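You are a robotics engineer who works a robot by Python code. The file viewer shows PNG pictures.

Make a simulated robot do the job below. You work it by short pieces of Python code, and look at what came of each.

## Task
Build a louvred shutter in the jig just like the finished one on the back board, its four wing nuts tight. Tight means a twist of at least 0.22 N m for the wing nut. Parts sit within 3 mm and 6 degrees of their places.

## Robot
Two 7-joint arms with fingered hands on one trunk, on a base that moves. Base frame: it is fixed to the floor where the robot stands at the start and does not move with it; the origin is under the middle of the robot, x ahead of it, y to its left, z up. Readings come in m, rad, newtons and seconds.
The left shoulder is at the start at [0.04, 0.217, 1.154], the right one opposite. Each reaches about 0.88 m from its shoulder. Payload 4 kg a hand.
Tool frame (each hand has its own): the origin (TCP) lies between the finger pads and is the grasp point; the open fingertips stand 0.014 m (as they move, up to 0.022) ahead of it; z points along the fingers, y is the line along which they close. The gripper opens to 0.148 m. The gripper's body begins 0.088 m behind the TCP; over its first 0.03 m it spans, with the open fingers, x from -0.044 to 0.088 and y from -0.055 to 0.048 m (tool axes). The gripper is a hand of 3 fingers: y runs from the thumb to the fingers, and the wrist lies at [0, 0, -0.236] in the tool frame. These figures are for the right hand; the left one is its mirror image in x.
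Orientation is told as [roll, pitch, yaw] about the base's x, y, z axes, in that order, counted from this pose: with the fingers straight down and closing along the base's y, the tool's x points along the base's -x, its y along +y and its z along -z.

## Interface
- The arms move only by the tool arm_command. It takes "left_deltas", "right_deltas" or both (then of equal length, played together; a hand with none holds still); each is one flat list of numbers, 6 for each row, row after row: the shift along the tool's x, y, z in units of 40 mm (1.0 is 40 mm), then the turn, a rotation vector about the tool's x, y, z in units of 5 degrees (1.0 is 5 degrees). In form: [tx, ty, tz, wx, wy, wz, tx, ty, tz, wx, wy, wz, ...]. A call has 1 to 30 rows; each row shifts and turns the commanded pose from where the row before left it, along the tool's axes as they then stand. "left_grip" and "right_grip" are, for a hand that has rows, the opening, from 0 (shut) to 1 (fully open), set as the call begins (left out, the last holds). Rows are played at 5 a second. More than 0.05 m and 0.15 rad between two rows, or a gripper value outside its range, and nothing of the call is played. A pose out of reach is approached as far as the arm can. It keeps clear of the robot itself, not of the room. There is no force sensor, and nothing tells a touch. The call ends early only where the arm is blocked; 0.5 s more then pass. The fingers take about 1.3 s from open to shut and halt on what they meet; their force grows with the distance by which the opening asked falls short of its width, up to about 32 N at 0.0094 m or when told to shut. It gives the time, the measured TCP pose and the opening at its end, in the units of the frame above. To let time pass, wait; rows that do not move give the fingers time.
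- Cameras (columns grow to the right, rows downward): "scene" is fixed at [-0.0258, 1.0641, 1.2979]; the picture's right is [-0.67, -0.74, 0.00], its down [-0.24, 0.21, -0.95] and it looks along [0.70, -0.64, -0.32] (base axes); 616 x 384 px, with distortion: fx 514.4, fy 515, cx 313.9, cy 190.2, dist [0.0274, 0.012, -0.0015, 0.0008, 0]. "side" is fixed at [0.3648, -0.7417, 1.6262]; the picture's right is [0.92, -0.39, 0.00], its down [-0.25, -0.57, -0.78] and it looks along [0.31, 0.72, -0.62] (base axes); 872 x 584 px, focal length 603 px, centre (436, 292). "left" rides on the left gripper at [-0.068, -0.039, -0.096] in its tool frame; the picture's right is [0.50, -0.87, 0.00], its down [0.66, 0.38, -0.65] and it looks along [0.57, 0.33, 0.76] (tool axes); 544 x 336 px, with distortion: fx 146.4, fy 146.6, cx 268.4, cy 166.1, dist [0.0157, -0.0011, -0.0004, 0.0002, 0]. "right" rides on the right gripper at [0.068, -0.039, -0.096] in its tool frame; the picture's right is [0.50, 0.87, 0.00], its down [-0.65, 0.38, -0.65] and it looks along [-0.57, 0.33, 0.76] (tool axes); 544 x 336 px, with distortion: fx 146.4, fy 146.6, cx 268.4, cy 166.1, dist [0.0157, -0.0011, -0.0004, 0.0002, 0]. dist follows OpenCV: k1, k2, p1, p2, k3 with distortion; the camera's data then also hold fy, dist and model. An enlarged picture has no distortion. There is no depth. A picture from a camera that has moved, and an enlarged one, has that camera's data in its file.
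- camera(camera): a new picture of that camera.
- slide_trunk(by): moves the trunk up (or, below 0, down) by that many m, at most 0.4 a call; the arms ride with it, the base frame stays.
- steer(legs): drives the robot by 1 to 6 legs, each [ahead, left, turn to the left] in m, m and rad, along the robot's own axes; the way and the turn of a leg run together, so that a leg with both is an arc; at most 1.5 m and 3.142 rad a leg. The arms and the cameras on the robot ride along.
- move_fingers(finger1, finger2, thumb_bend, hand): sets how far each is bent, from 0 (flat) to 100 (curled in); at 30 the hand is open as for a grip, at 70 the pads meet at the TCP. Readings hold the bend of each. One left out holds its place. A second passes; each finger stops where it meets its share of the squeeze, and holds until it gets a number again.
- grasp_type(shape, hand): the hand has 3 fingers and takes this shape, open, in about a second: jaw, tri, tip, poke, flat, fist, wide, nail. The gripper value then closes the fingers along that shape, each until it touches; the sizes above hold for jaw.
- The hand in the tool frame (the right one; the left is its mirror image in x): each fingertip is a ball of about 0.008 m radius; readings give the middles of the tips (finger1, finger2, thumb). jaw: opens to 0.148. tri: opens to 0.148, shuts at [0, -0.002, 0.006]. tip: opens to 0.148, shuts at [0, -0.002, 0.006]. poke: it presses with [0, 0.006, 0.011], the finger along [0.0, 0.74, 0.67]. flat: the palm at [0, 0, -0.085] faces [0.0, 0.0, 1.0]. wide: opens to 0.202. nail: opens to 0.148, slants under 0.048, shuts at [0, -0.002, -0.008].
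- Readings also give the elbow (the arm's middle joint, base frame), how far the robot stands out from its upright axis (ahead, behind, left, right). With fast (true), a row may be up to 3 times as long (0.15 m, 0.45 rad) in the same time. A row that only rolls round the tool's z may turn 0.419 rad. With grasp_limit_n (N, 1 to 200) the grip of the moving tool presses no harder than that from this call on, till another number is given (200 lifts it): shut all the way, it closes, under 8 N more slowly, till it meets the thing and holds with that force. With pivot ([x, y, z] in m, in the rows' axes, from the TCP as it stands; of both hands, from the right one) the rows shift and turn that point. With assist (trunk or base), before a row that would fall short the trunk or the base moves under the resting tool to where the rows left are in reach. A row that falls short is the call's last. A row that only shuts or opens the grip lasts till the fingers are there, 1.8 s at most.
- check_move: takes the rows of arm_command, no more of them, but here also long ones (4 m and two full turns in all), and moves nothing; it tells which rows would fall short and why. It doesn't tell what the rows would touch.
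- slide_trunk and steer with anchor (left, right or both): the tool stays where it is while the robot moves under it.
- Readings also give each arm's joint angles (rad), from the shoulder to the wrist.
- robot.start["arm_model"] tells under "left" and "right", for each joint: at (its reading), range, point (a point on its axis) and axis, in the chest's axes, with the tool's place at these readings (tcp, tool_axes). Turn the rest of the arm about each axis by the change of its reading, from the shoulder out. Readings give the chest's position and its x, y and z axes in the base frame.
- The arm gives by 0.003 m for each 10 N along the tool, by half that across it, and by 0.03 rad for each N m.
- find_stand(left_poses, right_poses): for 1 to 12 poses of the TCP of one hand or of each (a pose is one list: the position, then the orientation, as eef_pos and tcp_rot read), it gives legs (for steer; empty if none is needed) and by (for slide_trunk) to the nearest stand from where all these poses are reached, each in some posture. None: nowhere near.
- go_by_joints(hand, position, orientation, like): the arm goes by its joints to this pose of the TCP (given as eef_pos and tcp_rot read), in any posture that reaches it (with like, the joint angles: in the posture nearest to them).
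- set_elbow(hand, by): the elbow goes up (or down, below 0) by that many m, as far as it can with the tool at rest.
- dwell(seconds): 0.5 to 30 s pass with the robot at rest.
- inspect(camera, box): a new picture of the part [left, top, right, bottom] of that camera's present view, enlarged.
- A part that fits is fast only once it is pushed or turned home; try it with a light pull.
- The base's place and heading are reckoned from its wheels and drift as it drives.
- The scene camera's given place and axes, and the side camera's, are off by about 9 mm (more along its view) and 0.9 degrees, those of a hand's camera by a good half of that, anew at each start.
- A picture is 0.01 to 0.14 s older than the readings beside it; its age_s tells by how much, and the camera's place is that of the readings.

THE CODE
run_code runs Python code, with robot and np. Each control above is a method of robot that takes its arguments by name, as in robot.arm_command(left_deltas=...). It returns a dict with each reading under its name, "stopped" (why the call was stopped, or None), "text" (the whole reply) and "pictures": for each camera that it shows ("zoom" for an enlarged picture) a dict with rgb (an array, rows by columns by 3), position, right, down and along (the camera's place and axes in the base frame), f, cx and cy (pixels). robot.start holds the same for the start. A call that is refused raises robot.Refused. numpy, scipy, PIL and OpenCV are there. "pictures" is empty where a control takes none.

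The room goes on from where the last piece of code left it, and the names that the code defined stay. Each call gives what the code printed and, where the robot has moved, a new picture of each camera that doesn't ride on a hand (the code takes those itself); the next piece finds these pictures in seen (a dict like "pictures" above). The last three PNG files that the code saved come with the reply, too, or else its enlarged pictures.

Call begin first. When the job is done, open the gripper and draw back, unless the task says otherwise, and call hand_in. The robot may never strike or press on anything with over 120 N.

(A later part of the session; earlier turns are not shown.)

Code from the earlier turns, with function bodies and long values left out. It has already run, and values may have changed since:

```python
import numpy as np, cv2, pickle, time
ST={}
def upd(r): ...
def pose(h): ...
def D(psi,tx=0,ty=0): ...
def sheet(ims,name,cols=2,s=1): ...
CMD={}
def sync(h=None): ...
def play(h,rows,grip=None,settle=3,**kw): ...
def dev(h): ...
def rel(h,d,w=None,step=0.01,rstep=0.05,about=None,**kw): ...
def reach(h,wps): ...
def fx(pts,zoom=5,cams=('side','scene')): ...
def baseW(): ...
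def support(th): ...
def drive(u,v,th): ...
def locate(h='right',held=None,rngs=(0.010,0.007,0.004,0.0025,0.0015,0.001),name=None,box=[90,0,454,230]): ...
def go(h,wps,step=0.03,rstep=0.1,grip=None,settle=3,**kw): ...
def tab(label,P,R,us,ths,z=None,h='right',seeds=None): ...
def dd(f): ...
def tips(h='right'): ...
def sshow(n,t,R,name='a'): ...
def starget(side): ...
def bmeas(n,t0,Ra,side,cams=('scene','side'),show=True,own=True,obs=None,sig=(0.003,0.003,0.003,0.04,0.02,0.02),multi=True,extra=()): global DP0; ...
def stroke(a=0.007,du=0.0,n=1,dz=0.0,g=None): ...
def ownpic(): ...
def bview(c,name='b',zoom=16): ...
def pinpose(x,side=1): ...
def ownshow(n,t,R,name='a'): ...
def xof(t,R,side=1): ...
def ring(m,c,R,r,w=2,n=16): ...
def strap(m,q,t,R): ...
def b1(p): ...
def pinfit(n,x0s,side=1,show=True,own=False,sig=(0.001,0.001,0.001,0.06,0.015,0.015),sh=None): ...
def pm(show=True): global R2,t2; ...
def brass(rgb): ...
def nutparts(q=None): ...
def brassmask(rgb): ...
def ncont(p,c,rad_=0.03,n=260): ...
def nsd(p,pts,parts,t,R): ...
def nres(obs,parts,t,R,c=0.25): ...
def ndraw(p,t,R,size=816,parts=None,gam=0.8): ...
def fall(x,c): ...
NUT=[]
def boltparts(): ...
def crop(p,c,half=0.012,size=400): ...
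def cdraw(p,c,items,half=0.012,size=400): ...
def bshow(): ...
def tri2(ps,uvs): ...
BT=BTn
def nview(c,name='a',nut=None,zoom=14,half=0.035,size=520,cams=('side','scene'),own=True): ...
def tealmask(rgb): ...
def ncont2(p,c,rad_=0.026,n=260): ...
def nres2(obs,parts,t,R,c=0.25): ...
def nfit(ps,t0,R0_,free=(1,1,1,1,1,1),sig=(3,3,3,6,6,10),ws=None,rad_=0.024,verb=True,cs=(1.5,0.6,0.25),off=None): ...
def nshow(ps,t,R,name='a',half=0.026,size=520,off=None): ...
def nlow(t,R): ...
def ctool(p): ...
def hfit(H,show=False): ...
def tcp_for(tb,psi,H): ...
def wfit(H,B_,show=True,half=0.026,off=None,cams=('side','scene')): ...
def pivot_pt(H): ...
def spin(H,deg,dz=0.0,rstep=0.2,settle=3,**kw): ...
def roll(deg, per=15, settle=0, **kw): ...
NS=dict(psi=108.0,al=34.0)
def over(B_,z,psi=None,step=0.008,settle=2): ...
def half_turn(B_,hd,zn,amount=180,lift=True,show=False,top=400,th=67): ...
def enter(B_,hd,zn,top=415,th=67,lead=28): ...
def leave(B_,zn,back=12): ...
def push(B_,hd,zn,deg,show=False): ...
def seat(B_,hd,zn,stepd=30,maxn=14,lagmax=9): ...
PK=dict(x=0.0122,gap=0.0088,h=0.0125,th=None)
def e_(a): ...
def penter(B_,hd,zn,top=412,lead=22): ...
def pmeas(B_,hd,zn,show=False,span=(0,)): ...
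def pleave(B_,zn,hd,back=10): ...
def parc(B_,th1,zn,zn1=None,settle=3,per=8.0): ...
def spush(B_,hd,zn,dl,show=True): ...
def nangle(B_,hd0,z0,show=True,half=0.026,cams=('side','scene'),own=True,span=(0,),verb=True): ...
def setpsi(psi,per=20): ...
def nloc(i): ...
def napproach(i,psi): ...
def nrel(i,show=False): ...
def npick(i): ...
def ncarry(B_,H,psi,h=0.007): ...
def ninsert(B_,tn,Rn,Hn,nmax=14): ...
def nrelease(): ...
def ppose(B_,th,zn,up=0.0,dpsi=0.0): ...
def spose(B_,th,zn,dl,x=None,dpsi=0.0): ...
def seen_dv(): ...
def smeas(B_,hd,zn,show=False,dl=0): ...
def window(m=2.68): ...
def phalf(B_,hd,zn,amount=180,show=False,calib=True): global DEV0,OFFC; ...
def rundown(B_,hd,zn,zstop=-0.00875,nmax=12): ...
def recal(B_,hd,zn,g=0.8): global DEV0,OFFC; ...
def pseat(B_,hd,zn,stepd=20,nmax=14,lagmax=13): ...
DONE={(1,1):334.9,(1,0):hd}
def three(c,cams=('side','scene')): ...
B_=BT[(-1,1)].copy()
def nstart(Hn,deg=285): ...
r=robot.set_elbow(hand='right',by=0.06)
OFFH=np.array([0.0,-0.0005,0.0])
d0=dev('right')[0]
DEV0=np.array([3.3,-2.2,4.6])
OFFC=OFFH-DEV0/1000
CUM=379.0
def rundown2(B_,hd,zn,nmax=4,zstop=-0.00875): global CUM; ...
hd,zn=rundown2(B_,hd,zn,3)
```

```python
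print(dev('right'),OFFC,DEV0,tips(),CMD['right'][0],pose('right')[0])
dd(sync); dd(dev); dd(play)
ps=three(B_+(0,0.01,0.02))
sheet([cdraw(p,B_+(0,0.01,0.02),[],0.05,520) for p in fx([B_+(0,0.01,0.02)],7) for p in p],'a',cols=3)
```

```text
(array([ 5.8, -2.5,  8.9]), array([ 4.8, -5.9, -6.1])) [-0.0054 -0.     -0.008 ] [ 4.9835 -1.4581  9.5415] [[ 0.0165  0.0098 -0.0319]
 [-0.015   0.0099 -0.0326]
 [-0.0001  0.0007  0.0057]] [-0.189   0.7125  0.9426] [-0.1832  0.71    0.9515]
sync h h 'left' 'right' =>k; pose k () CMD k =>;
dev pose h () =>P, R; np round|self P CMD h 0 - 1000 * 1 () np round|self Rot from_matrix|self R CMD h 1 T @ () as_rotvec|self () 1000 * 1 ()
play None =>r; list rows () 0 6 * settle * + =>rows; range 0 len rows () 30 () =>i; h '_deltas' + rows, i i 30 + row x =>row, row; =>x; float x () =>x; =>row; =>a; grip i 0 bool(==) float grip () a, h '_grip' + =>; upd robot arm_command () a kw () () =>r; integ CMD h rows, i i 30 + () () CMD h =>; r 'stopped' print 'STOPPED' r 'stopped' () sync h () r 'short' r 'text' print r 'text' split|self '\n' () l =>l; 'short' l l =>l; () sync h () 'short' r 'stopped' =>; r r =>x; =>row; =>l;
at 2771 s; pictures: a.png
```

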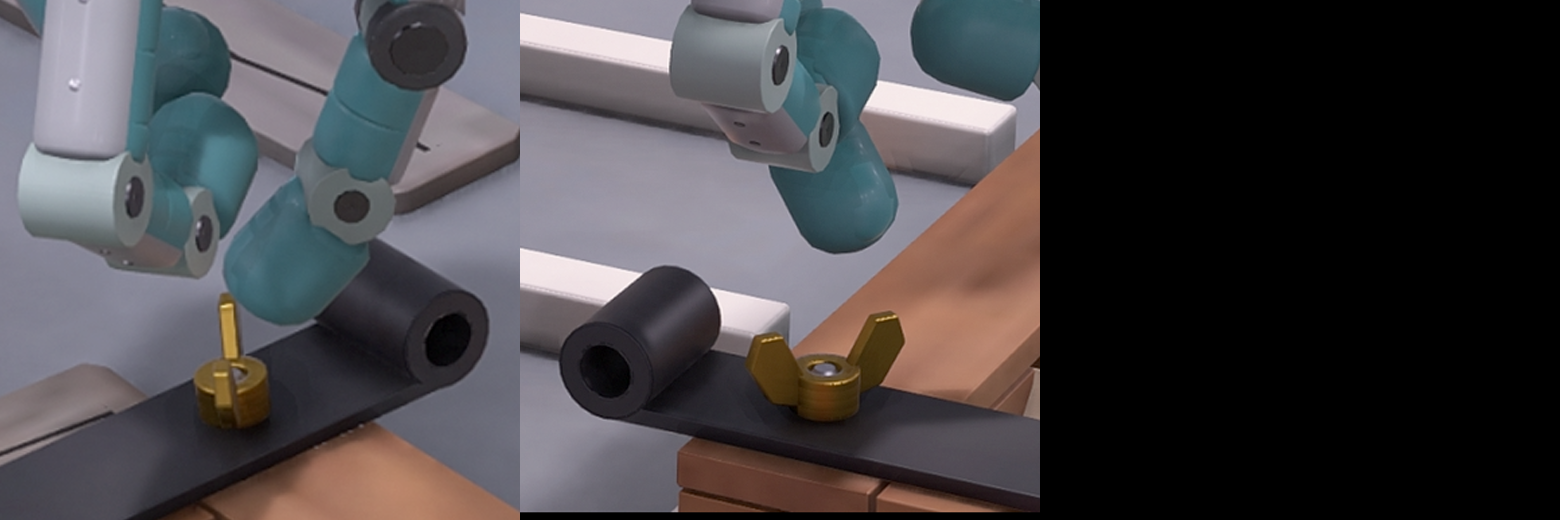

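```python
hd,zn=rundown2(B_,hd,zn,3)
print(hd,zn,window())
```

```text
asked 180 turned 172 lag 8 hd 329.4 nut [ 0.11  0.02 -8.47] dv push [1.1 1.7 0.8] free [0.7 1.3 1. ] dev [ 6.2 -0.  10.1] tip [-0.1  0.7  5.7] psi 250 [1.93, 0.792, -2.047, 1.799, -1.838, 1.564, 1.199]
    CUM 1576 elbow 1.2579
  asked 102 turned 89 lag 12 hd 419.9 nut [ 0.37  0.   -8.76] dv push [-2.   1.8  1.5] free [-1.2  0.3  1.4] dev [ 4.6 -0.7 11.3] tip [-1.   0.   5.9] psi 340 [1.953, 0.723, -2.101, 1.738, -1.772, 1.503, -0.368]
    CUM 1665 elbow 1.2655
419.8765271979159 -0.00875647937543933 (np.float64(165.15106905944032), np.float64(472.2564472495616))
at 2798 s; pictures: scene, side, a.png
```

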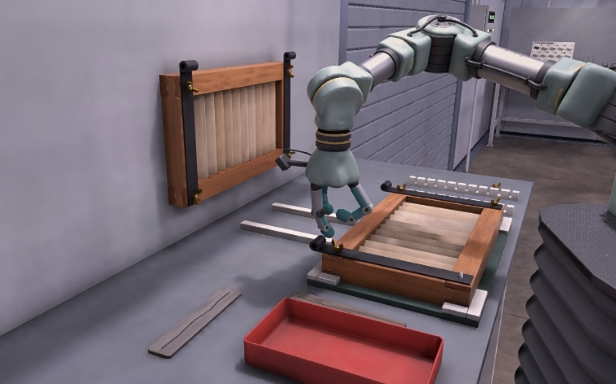

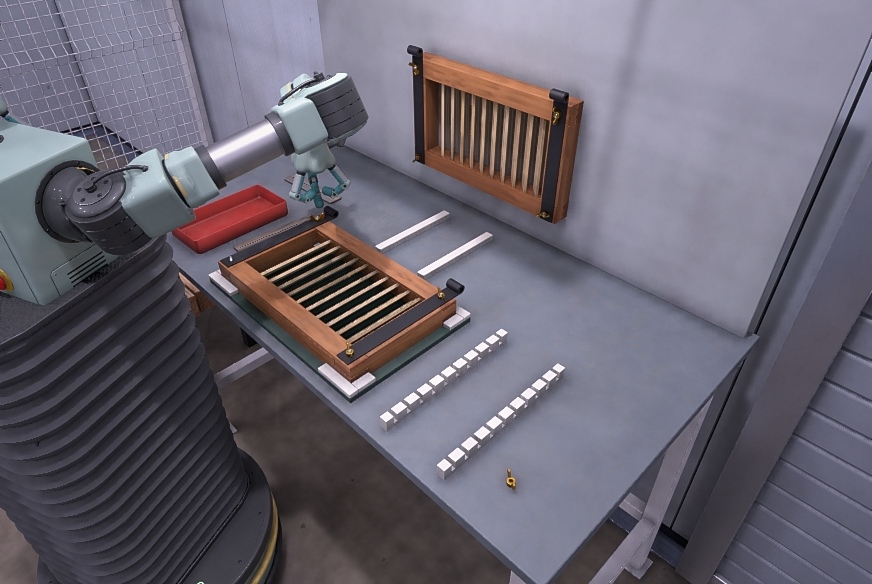

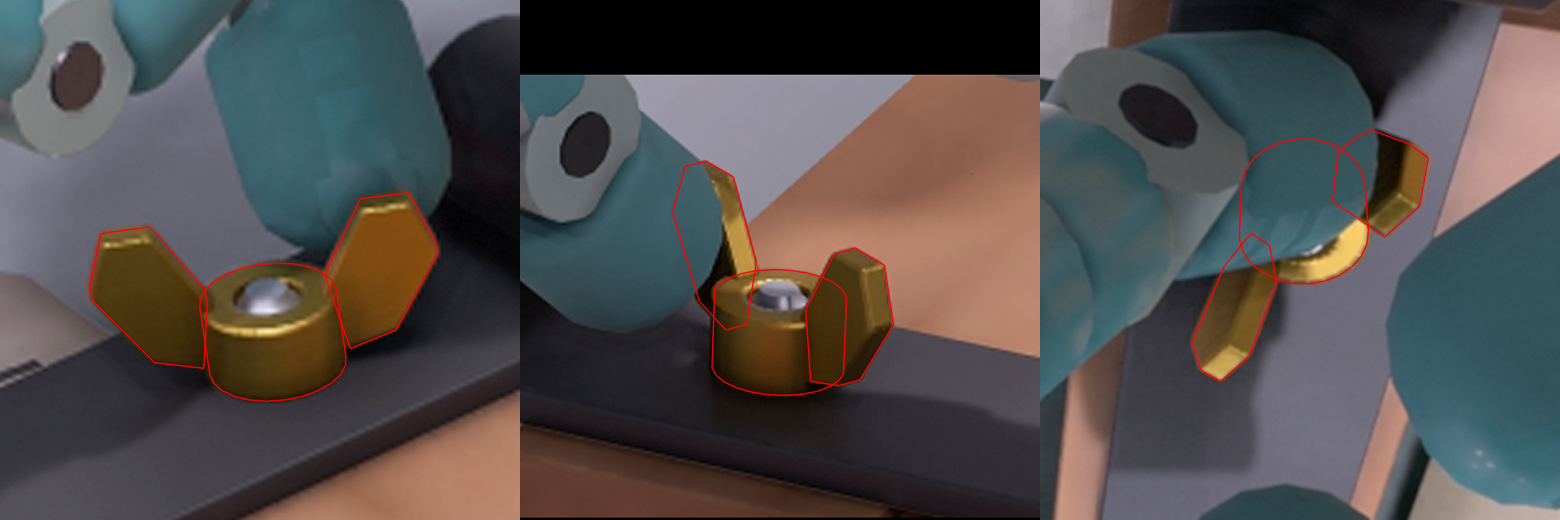

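```python
hs=hd
hd,zn=pseat(B_,hd,zn,stepd=24,lagmax=17)
print(hd,zn,PK,NS,ST['right_joint angles'])
```

```text
recal [-1.1  0.2  0. ] OFFC [-4.4 -0.8 -9. ] DEV0 [ 4.5 -0.3  9.9]
  dl 0.0 hd 399.4 nut [-0.01 -0.09 -8.82] give read -0.9 seen 0.4 (-2 N) lever 13.1 -> -0.02 Nm  gap 8.6 h 14.6 dv [0.1 0.6 1. ] [ 5.8  0.5 -9.2] tip [ 0.8 -0.5  6.6]
     lag 3.5 total 20
  dl 0.0 hd 378.3 nut [-0.08  0.03 -8.92] give read -0.6 seen 1.3 (2 N) lever 14.0 -> 0.03 Nm  gap 9.4 h 15.2 dv [0.9 1.6 1.5] [ 5.2 -3.8 -6.8] tip [ 0.1 -0.7  6.5]
     lag 2.9 total 42
  dl 0.0 hd 358.5 nut [-0.08  0.03 -8.98] give read 1.0 seen 2.2 (11 N) lever 14.4 -> 0.15 Nm  gap 10.1 h 14.9 dv [1.8 2.2 1.2] [ 3.9 -1.4 -3.6] tip [0.  1.3 6.7]
     lag 4.2 total 61
  dl 0.0 hd 339.9 nut [-0.01  0.02 -8.99] give read -0.1 seen 1.7 (5 N) lever 14.0 -> 0.08 Nm  gap 9.4 h 14.2 dv [1.7 1.2 0.5] [ 3.6 -4.  -0.5] tip [0.4 0.3 6.2]
     lag 5.4 total 80
  dl 0.0 hd 325.1 nut [-0.08 -0.06 -9.01] give read 2.8 seen 2.2 (17 N) lever 14.7 -> 0.25 Nm  gap 9.1 h 14.1 dv [2.4 1.  0.3] [ 8.5 -4.1 -3.1] tip [0.4 0.3 6.2]
     lag 9.2 total 95
  dl 0.0 hd 315.1 nut [-0.08 -0.04 -9.06] give read 1.4 seen 2.6 (13 N) lever 14.9 -> 0.19 Nm  gap 8.3 h 12.9 dv [ 2.6  1.  -0.9] [ 2.2  0.2 -6.6] tip [ 0.2 -1.   6.6]
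     lag 14.0 total 105
  dl 0.0 hd 305.1 nut [-0.16 -0.06 -9.08] give read 2.3 seen 2.6 (17 N) lever 14.6 -> 0.24 Nm  gap 8.5 h 13.6 dv [ 2.6  0.9 -0.2] [ 0.7 -1.9 -1. ] tip [ 1.1 -0.6  6.3]
     lag 14.1 total 115
  dl 0.0 hd 295.9 nut [ 0.2   0.14 -9.34] give read 1.7 seen 3.8 (18 N) lever 15.2 -> 0.28 Nm  gap 9.1 h 13.5 dv [ 4.   0.5 -0.6] [ 3.3 -6.5 -1.6] tip [ 1.1 -0.6  6.3]
     lag 14.8 total 124
  dl 0.0 hd 290.7 nut [-0.34 -0.02 -9.19] give read 1.6 seen 3.4 (17 N) lever 15.7 -> 0.26 Nm  gap 8.3 h 14.2 dv [ 3.7 -0.1  0.3] [ 6.3 -8.8 -3.6] tip [ 0.1 -0.4  5.9]
     lag 18.8 total 129
290.73049360256283 -0.009188939562046139 {'x': 0.012, 'gap': 0.0088, 'h': 0.013, 'th': np.float64(271.90801845276894)} {'psi': np.float64(181.90801845276894), 'al': 28.0} [1.799, 0.826, -1.906, 1.868, -1.972, 1.644, 2.433]
at 2815 s; pictures: scene, side, a.png
```

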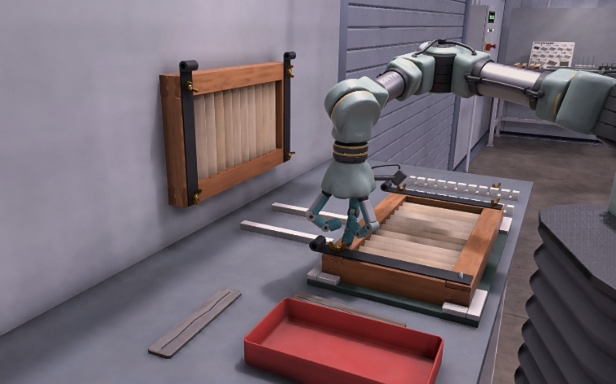

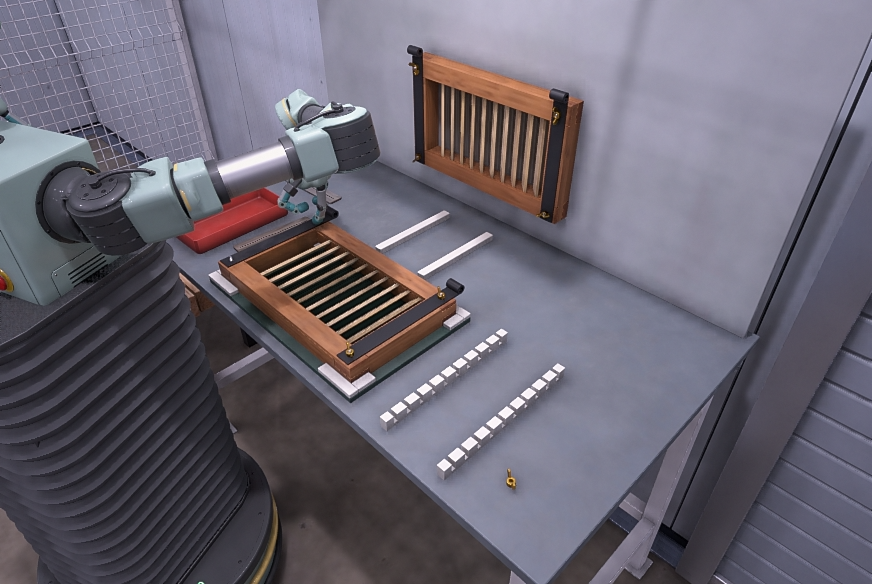

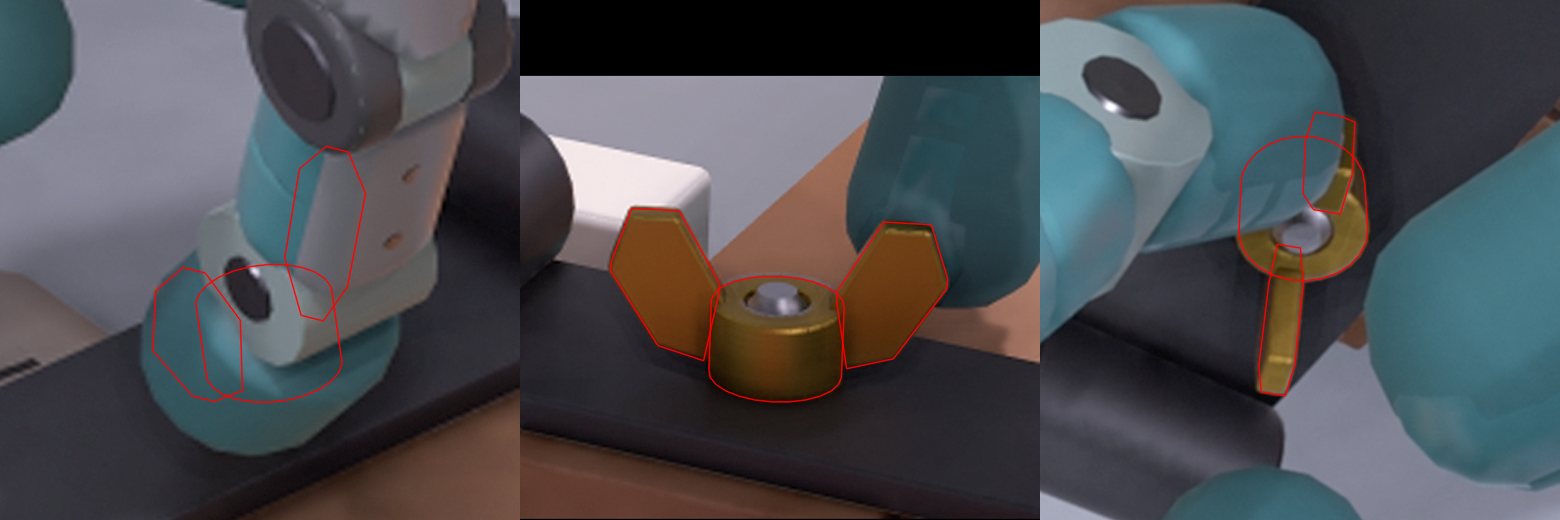

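```python
CUM=1794.0; hs=hd
zn=-0.0091
pleave(B_,zn,hd)
lo,hi=window()
hd=penter(B_,hd,zn,top=hi)
print(hd,PK,NS)
PK['x']=0.0126; PK['h']=0.0125
hd,z2,gv,lev,t=spush(B_,hd,zn,-0.003,show=False)
recal(B_,hd,zn)
hd,z2,gv,lev,t=spush(B_,hd,zn,-0.002)
recal(B_,hd,zn,g=0.5)
print(ST['right_joint angles'])
```

```text
470.73049360256283 {'x': 0.012, 'gap': 0.0088, 'h': 0.013, 'th': np.float64(492.73049360256283)} {'psi': np.float64(402.73049360256283), 'al': 28.0}
  dl -3.0 hd 470.4 nut [-0.41 -0.02 -9.06] give read -0.6 seen 0.1 (-2 N) lever 11.5 -> -0.02 Nm  gap 11.5 h 13.3 dv [ 0.3 -0.9  0.3] [ 1.8 -4.7 -1.5] tip [-0.1 -0.1  6.1]
  recal [ 0.3 -0.9  0.3] OFFC [-4.7 -0.  -9.2] DEV0 [ 4.9 -0.4  9.5]
  dl -2.0 hd 470.5 nut [-0.14  0.   -9.12] give read -1.4 seen -0.6 (-6 N) lever 12.2 -> -0.08 Nm  gap 10.1 h 12.5 dv [ 0.6 -0.1 -0.5] [ 4.7 -6.8 -2.3] tip [-0.1 -0.1  6.1]
  recal [ 0.7 -0.1 -0.5] OFFC [-5.  0. -9.] DEV0 [ 5.7 -0.   9.1]
[1.937, 0.689, -2.149, 1.745, -1.749, 1.426, -1.019]
at 2827 s; pictures: scene, side, a.png
```

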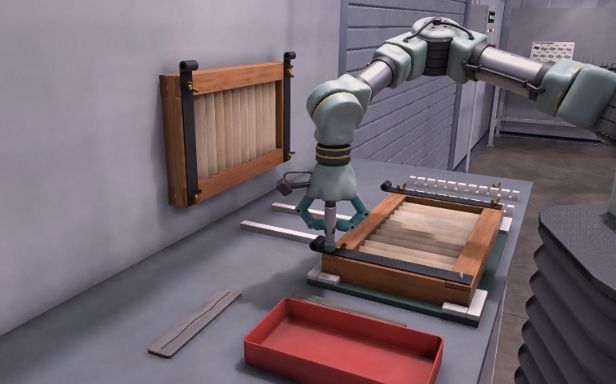

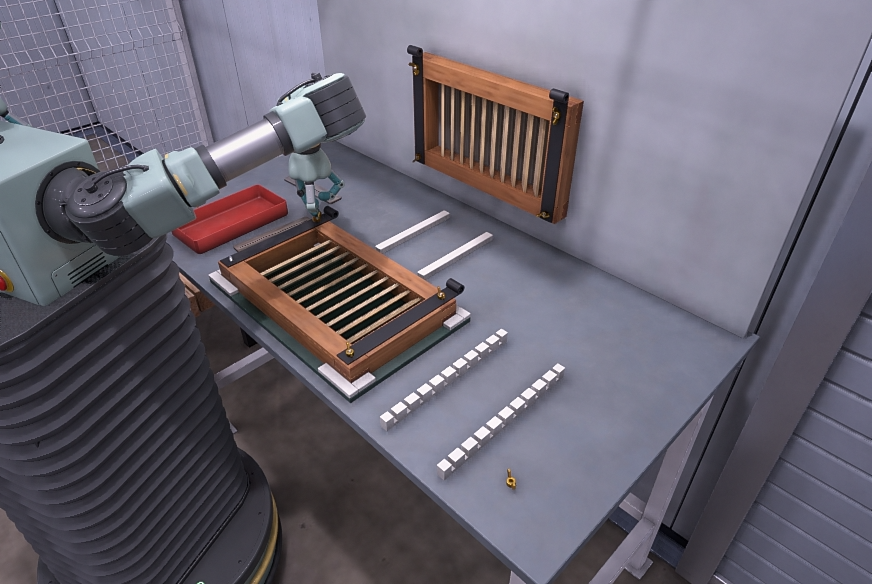

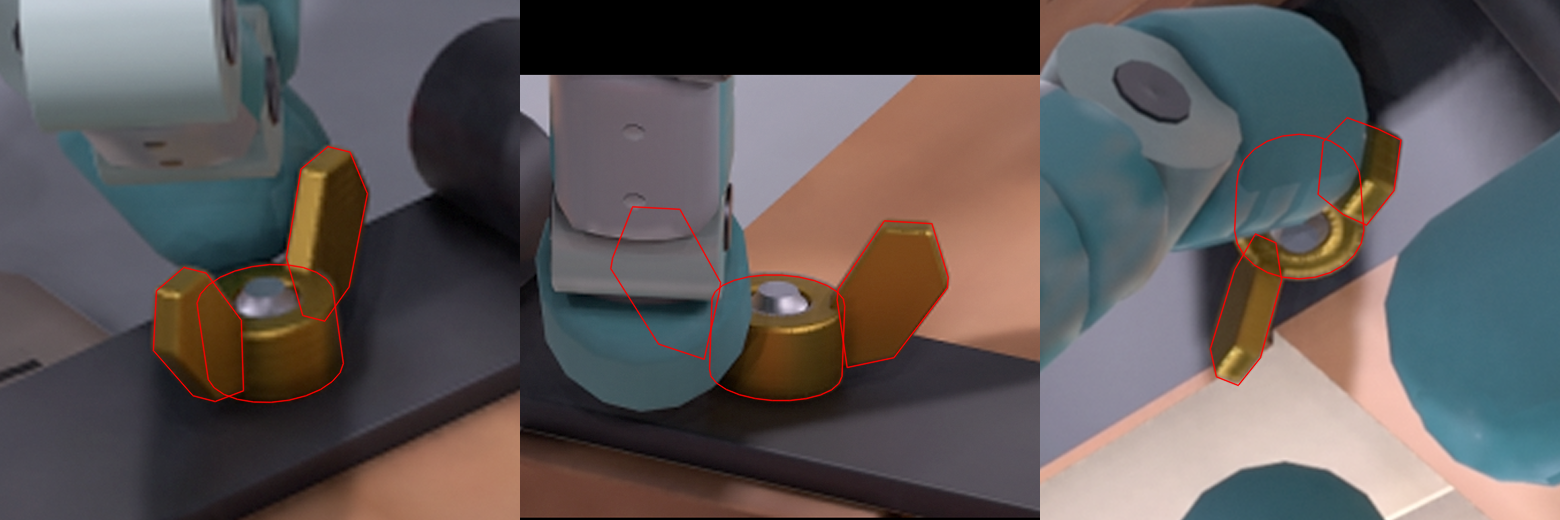

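```python
for dl in (0.003,0.005,0.0065,0.0075):
    hd,z2,gv,lev,t=spush(B_,hd,zn,dl)
    if gv>5: break
```

```text
dl 3.0 hd 470.2 nut [ 0.05  0.11 -9.12] give read 1.1 seen 1.4 (8 N) lever 12.5 -> 0.10 Nm  gap 7.3 h 13.2 dv [-1.3 -0.5  0.2] [ 4.7 -6.8 -4.4] tip [ 0.5 -2.   7.3]
  dl 5.0 hd 459.2 nut [ 0.34  0.43 -9.14] give read 1.9 seen 2.0 (13 N) lever 11.3 -> 0.15 Nm  gap 8.6 h 13.4 dv [-2.  -0.3  0.3] [ 2.1 -5.6 -0. ] tip [0.1 0.  5.9]
  dl 6.5 hd 445.2 nut [ 0.79  0.61 -9.15] give read 1.4 seen 2.3 (13 N) lever 11.5 -> 0.14 Nm  gap 8.3 h 14.0 dv [-2.3  0.6  1. ] [ 4.4 -2.3 -2.5] tip [0.1 0.  5.9]
  dl 7.5 hd 429.6 nut [ 0.88  0.46 -9.17] give read 2.3 seen 2.7 (17 N) lever 11.1 -> 0.18 Nm  gap 8.0 h 13.3 dv [-2.5  0.9  0.2] [ 7.8 -2.6  5. ] tip [0.1 0.  5.9]
at 2834 s; pictures: scene, side, a.png
```

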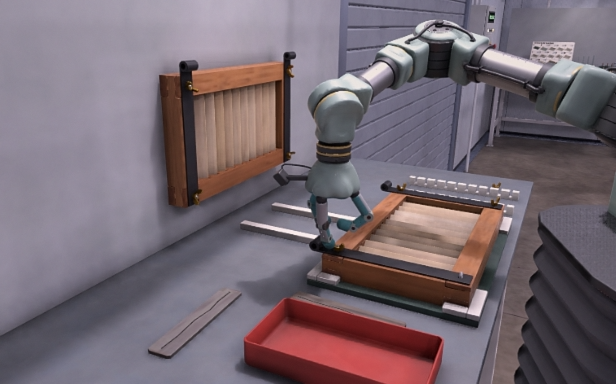

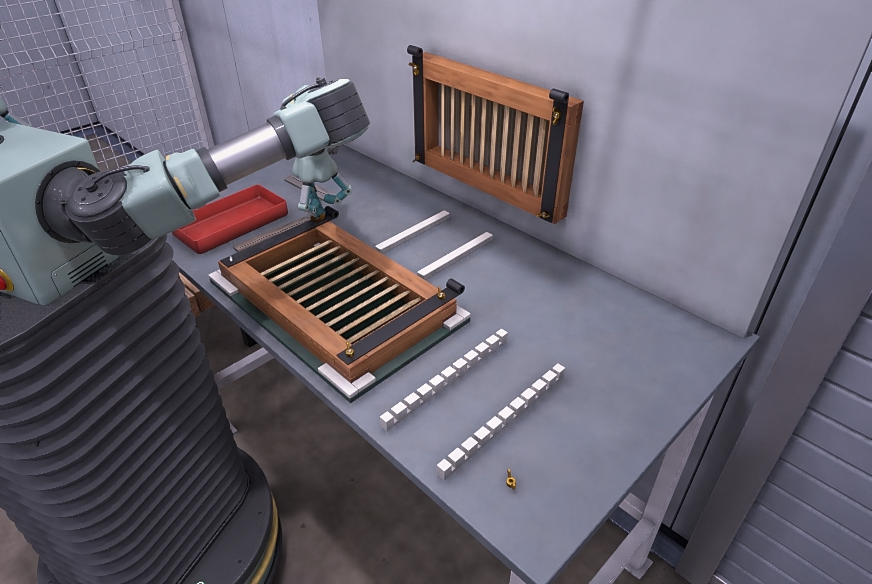

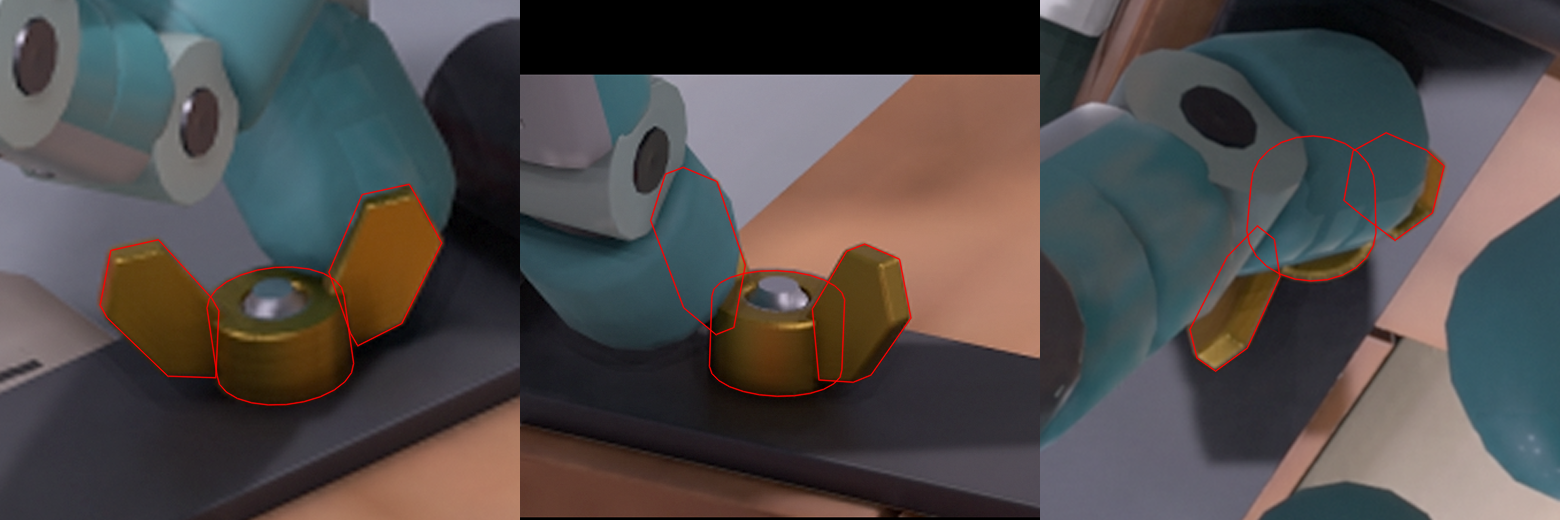

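```python
B_[:2]=t[:2]-np.array([0.0002,0])
for i in range(4):
    h0=hd
    hd,z2,gv,lev,t=spush(B_,hd,zn,0.0072)
    print('   CUM',round(1794+470.7-hd))
    if gv>4.7 or h0-hd<2: break
```

```text
dl 7.2 hd 416.0 nut [ 0.31 -0.26 -9.11] give read 2.5 seen 3.6 (21 N) lever 13.2 -> 0.27 Nm  gap 8.6 h 14.3 dv [-2.3  3.1  1.3] [ 4.2  2.7 -0.8] tip [0.1 0.  5.9]
   CUM 1849
  dl 7.2 hd 408.1 nut [ 0.26 -0.48 -9.12] give read 2.6 seen 4.3 (23 N) lever 12.9 -> 0.30 Nm  gap 8.1 h 13.2 dv [-2.9  3.2  0.2] [3.9 2.2 1.4] tip [0.1 0.  5.9]
   CUM 1857
  dl 7.2 hd 401.7 nut [ 0.26 -0.51 -9.1 ] give read 4.0 seen 4.4 (28 N) lever 13.4 -> 0.37 Nm  gap 8.0 h 14.0 dv [-2.3  3.9  1. ] [ 9.3 -1.6 -5.6] tip [0.1 0.  5.9]
   CUM 1863
  dl 7.2 hd 397.4 nut [ 0.25 -0.51 -9.11] give read 3.3 seen 4.4 (26 N) lever 13.2 -> 0.34 Nm  gap 7.6 h 13.4 dv [-2.2  3.9  0.4] [11.3 -0.7 -2.3] tip [0.1 0.  5.9]
   CUM 1867
at 2842 s; pictures: scene, side, a.png
```

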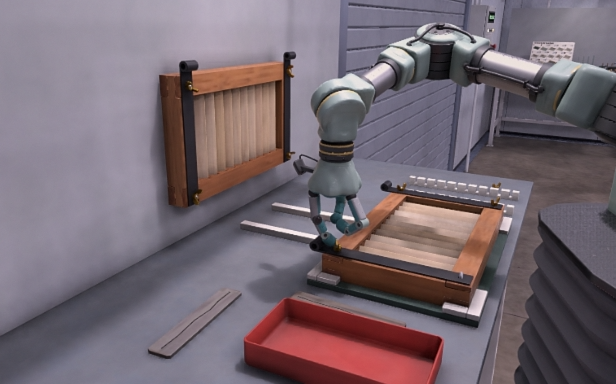

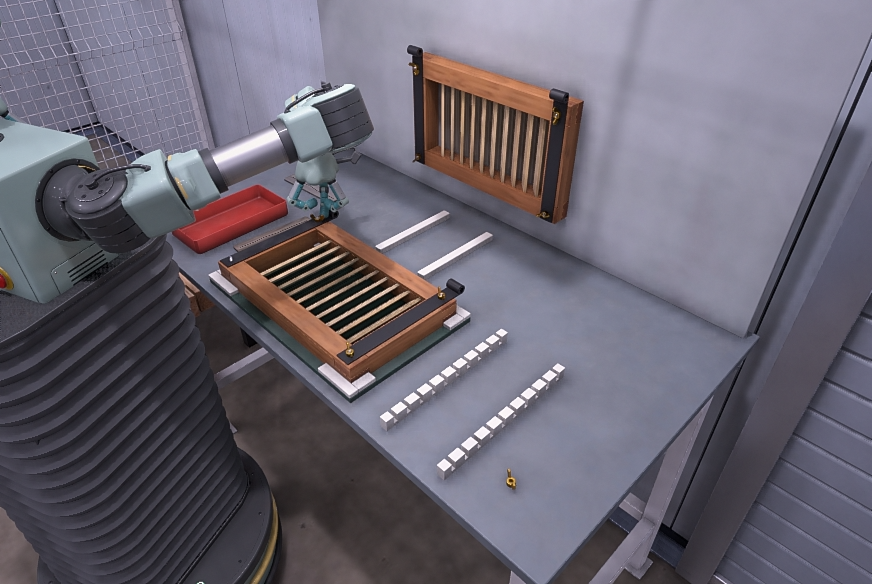

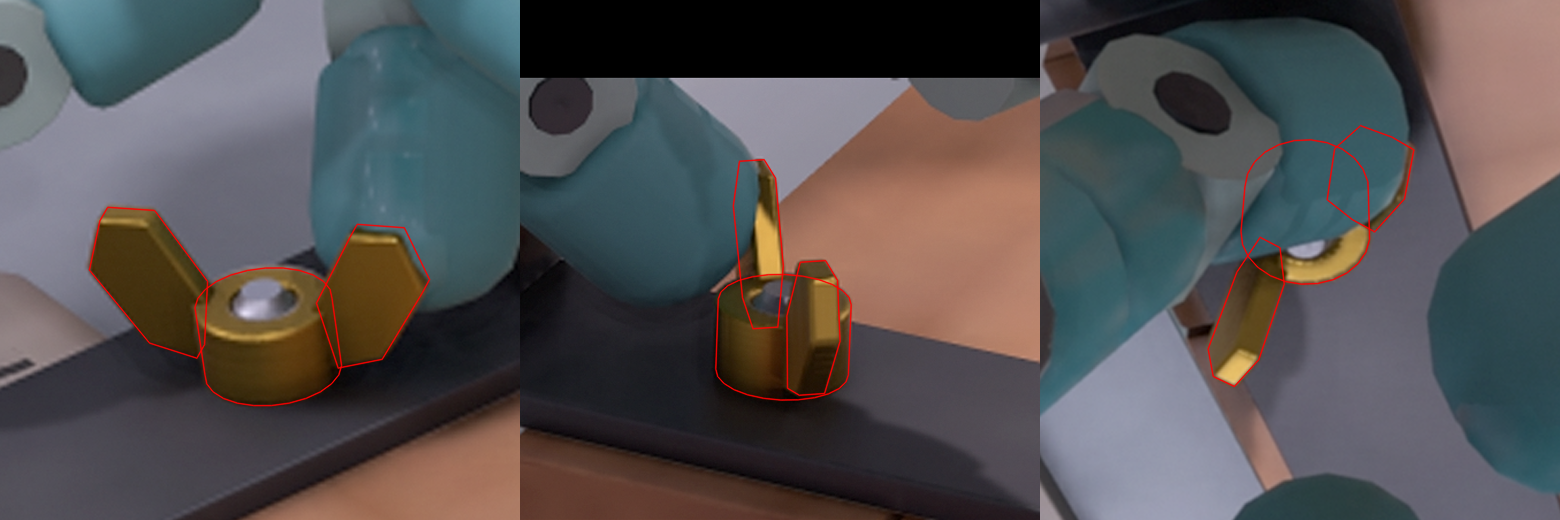

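```python
for i in range(3):
    h0=hd
    hd,z2,gv,lev,t=spush(B_,hd,zn,0.0078)
    print('   CUM',round(1794+470.7-hd))
    if gv>4.8 or h0-hd<2: break
```

```text
dl 7.8 hd 393.3 nut [ 0.24 -0.52 -9.11] give read 4.7 seen 5.0 (32 N) lever 13.4 -> 0.43 Nm  gap 7.5 h 13.9 dv [-2.1  4.6  0.9] [11.  -2.9 -5.5] tip [0.1 0.  5.9]
   CUM 1871
at 2843 s; pictures: scene, side, a.png
```

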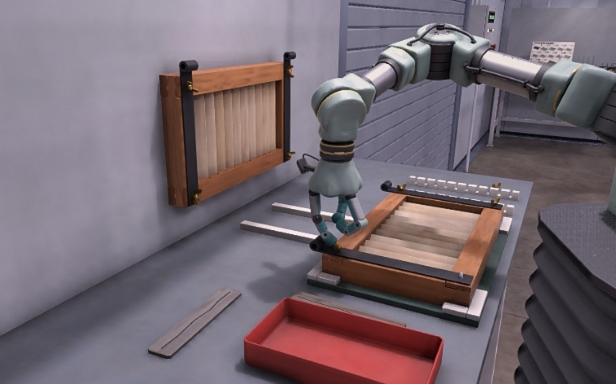

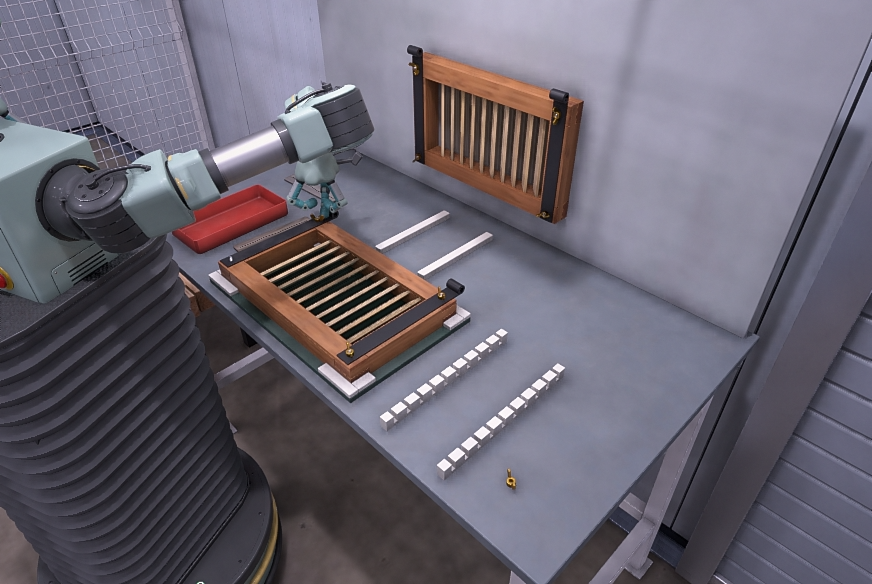

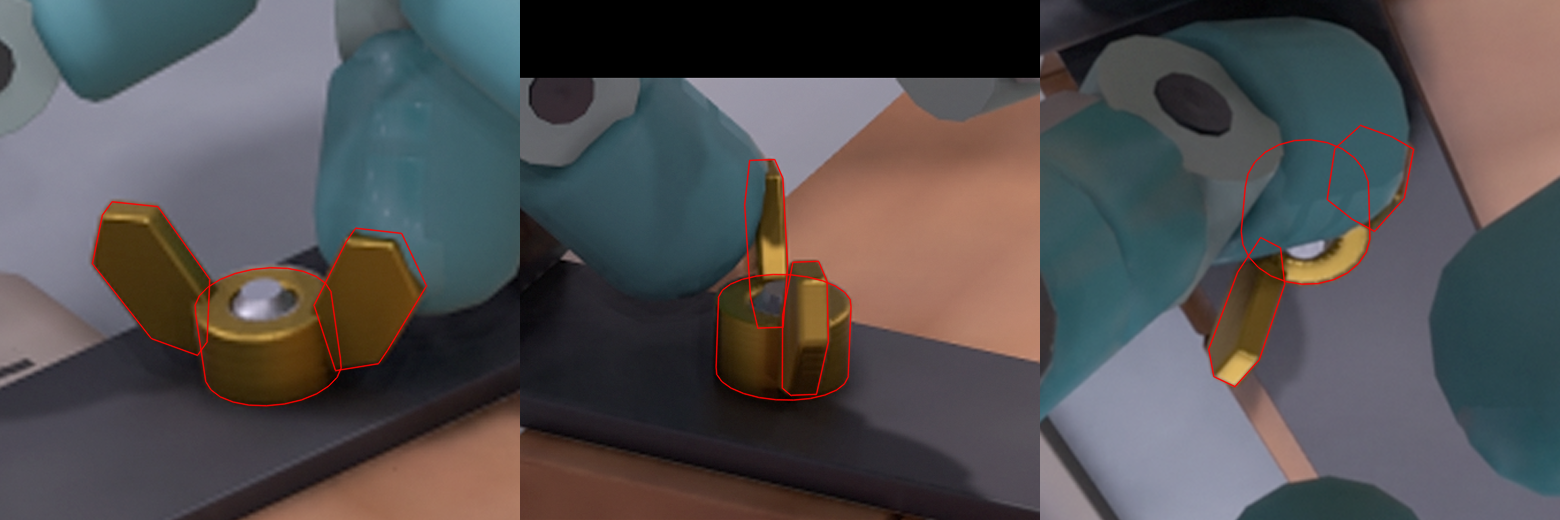

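```python
hd,z2,gv,lev,t=spush(B_,hd,zn,0.0078)
print('   CUM',round(1794+470.7-hd))
_=spush(B_,hd,zn,0.002,show=False)
_=spush(B_,hd,zn,-0.002,show=False)
_=spush(B_,hd,zn,-0.004,show=False)
rel('right',(0,0,0.06),step=0.008,settle=3)
hd,zn,tn=nangle(B_,hd,zn)
DONE[(-1,1)]=hd; BT[(-1,1)]=np.r_[tn[:2],B_[2]]
```

```text
dl 7.8 hd 390.6 nut [ 0.22 -0.55 -9.11] give read 3.7 seen 5.7 (31 N) lever 13.9 -> 0.43 Nm  gap 7.9 h 14.9 dv [-1.9  5.5  1.9] [16.4 -1.2 -0. ] tip [0.1 0.  5.9]
   CUM 1874
  dl 2.0 hd 390.3 nut [ 0.24 -0.53 -9.09] give read 2.1 seen 3.0 (17 N) lever 14.0 -> 0.24 Nm  gap 10.5 h 13.5 dv [-0.4  3.3  0.6] [ 3.2 -1.6 -5.5] tip [0.1 1.8 5.2]
  dl -2.0 hd 390.6 nut [ 0.24 -0.48 -9.08] give read 0.8 seen 0.5 (4 N) lever 14.1 -> 0.06 Nm  gap 11.8 h 12.9 dv [ 1.   1.2 -0.1] [ 0.1 -2.2 -5.5] tip [0.  0.4 5.8]
  dl -4.0 hd 390.7 nut [ 0.26 -0.48 -9.06] give read -0.7 seen 0.4 (-1 N) lever 14.0 -> -0.02 Nm  gap 13.7 h 13.3 dv [1.  1.  0.4] [ 1.  -1.7 -5.5] tip [0.  0.1 6. ]
  nut-bolt [ 0.23 -0.46 -9.05] hd 390.6 off [ 0.5  0.6 -0.3] cost 60.2 dev [ 5.8 -0.5 10.6] [ 1.  -1.7 -5.5]
at 2852 s; pictures: scene, side, a.png
```

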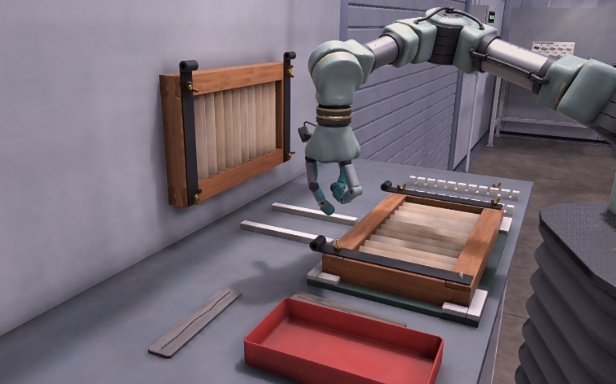

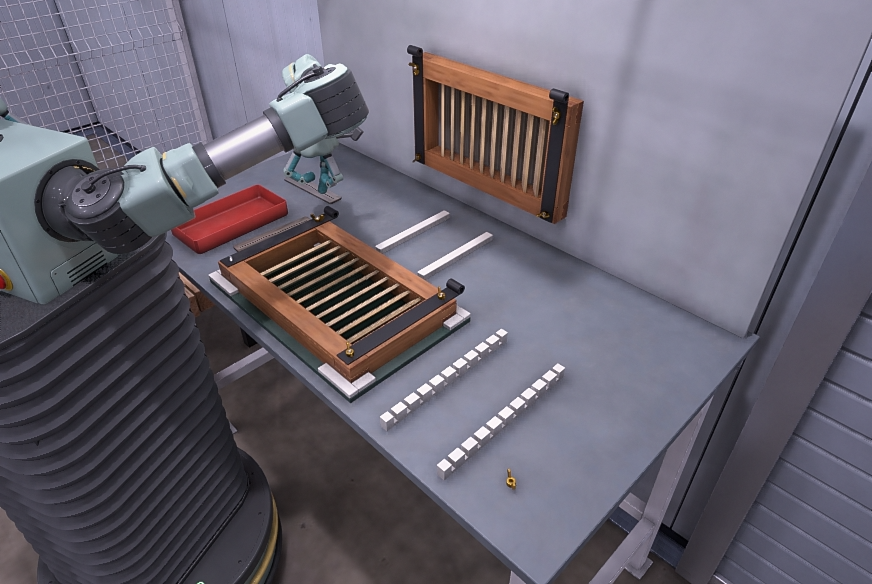

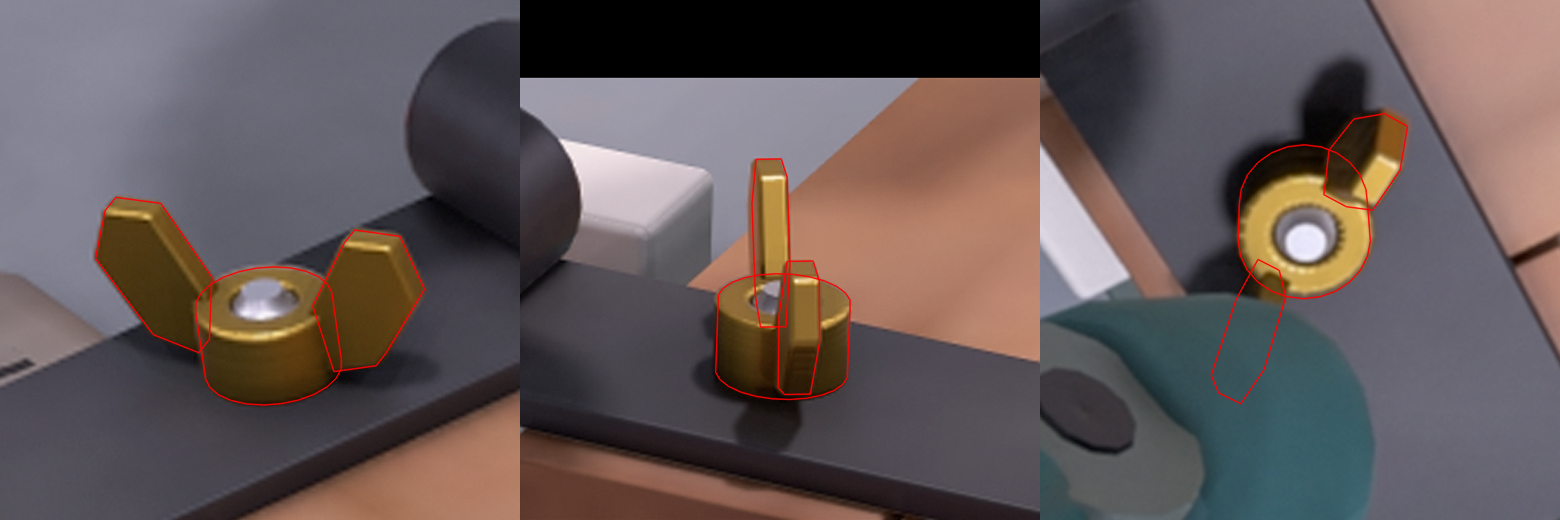

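```python
print([ (j['range']) for j in robot.start['arm_model']['right']['joints']] if 'joints' in robot.start['arm_model']['right'] else robot.start['arm_model']['right'])
P,R=CMD['right']; print(P,NS)
c=NUT[2][0]; F=BT[(-1,0)]
up=[(np.r_[P[:2],0.99],R)]
print(reach('right',up+[(np.r_[0.2,0.62,0.99],D(290)),(np.r_[c[:2],0.975],D(290)),(np.r_[c[:2],0.975],D(326.5)),(np.r_[c[:2],0.862],D(326.5))]))
print(reach('right',up+[(np.r_[0.2,0.62,0.99],D(230)),(np.r_[c[:2],0.975],D(170)),(np.r_[c[:2],0.975],D(146.5)),(np.r_[c[:2],0.862],D(146.5))]))
w=up+[(np.r_[F[:2],0.97],D(340)),(np.r_[F[:2],0.93],D(400)),(np.r_[F[:2],0.93],D(470))]
print(reach('right',w))
w=up+[(np.r_[F[:2],0.97],D(340)),(np.r_[F[:2],0.93],D(280)),(np.r_[F[:2],0.93],D(200))]
print(reach('right',w))
dd(support); dd(tab); print(baseW(),[ (t,round(support(t),3)) for t in (0,20,45,70,90)])
```

```text
{'at': [-0.38205, 2.04186, 0.80669, 1.76383, -1.89595, 2.29999, 1.26432], 'range': [[-1.15192, 2.96706], [-0.40143, 2.56563], [-2.56563, 2.56563], [0.03491, 2.51327], [-2.86234, 2.86234], [-2.86234, 2.86234], [-3.00197, 3.00197]], 'point': [[0.0356, -0.1459, 0.001], [0.0356, -0.216, 0.0011], [0.0539, -0.3136, 0.0473], [0.1232, -0.5316, 0.1656], [0.2072, -0.5121, 0.2026], [0.3644, -0.4191, 0.2508], [0.3648, -0.4191, 0.1958]], 'axis': [[0.0, -1.0, 0.0005], [-0.9293, 0.0002, 0.3692], [0.1676, -0.8909, 0.4222], [-0.4434, 0.3144, 0.8394], [0.832, 0.4927, 0.2549], [0.2652, 0.8253, -0.4986], [0.0068, -0.0003, -1.0]], 'slides': [False, False, False, False, False, False, False], 'tcp': [0.366, -0.4191, 0.0151], 'tool_axes': [[-1.0, 0.0007, -0.0068], [0.0007, 1.0, -0.0003], [0.0068, -0.0003, -1.0]]}
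[-0.1983  0.7276  0.979 ] {'psi': np.float64(300.5632955413328), 'al': 28.0}
(True, 'every row is in reach')
(True, 'every row is in reach')
(False, 'right hand would fall short: row 3, 4, 5, 6, 7, 8, 9, 10 (row 3: joint 4 at its end (1 is at the shoulder); short by 0.014 m and 0.035 rad; the last pose is in reach with the trunk moved by -0.1 m; with assist the robot looks for a place from which the rows are in reach)')
(False, 'right hand would fall short: row 3, 4, 5, 6, 7, 8, 9, 10 (row 3: joint 4 at its end (1 is at the shoulder); short by 0.014 m and 0.035 rad; the last pose is in reach with the trunk moved by -0.1 m; with assist the robot looks for a place from which the rows are in reach)')
support rad th () =>th; 0.135 abs np cos|self th () () * 0.07 abs np sin|self th () () * + 0.1 +
tab seeds np array|self ST h '_joint angles' + () =>seeds; print label ' cols th' ths () us =>u; =>row; ths =>th; best h, P R chest_at u 0.41 support th () - th, z () seeds () =>b; row append|self b '   --    ' '%.2f/%.2f' b 0 b 1 3 % () print '  u' u '  ' join|self row () ()
(np.float64(-0.24257936950902848), np.float64(0.15862251000700908), np.float64(21.871770694200876)) [(0, np.float64(0.235)), (20, np.float64(0.251)), (45, np.float64(0.245)), (70, np.float64(0.212)), (90, np.float64(0.17))]
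at 2852 s; pictures: scene, side
```

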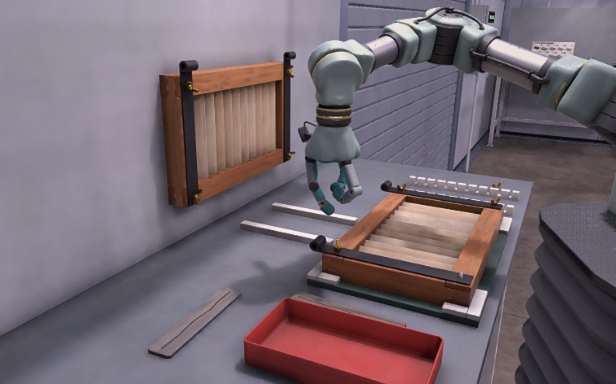

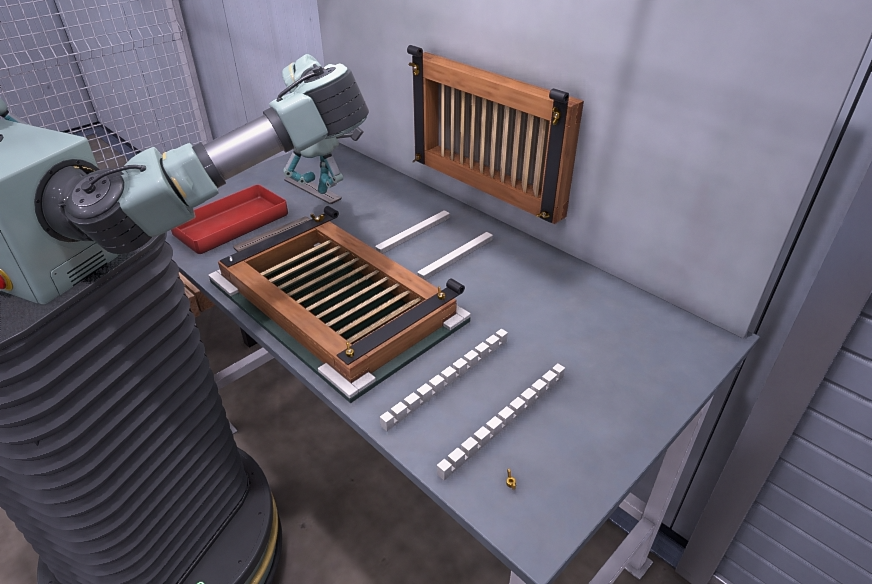

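```python
dd(locate)
sync()
P,R=CMD['right']
_=go('right',[(np.r_[P[:2],1.01],R),(np.r_[-0.05,0.68,1.03],D(290))],step=0.02,settle=2)
NS['psi']=290.0
r=drive(-0.13,0.07,21.9)
print(CMD['right'][0],CMD['left'][0])
```

```text
locate tiles h 3 box () =>T; static () =>m; len STAND () 1 - =>k; STAND k copy|self () =>s0; CMD a =>a, a; intool pose a () CMD a () () =>hs; =>a; np array|self baseW () () =>b0; held partm M () held 0 fromtool pose held 1 () held 2 () () () =>m2; m B m2 B c R hh =>c, R; =>hh, c; R, hh 0.004 + =>hh; =>R; =>c; += =>B; fit T m <code object <lambda> at 0x7f3030ba0ac0, file "<string>", line 32> rngs, k False 8 ('rngs', 'stand', 'verb', 'sp') () =>n; =>e; fit T m <code object <lambda> at 0x7f3030ba0440, file "<string>", line 33> (0.001,) k False 8 (0.0004, 0.0008) ('rngs', 'stand', 'verb', 'sp', 'shotsig') () =>n; =>e; hs =>a; fromtool pose a () hs, a () CMD a =>; print 'locate n' n 'med %.2f' e 1000 * % 'shift' np round|self np array|self baseW () () b0 - (1000, 1000, 1) * 2 () 'base' np round|self baseW () 4 () () name pview T m name 3 () T =>a; =>hh; =>R; =>c;
base [-0.131  0.069 21.7  ] None []
[0.0633 0.5905 1.0309] [-0.6082  0.1715  1.048 ]
at 2858 s; pictures: scene, side
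```

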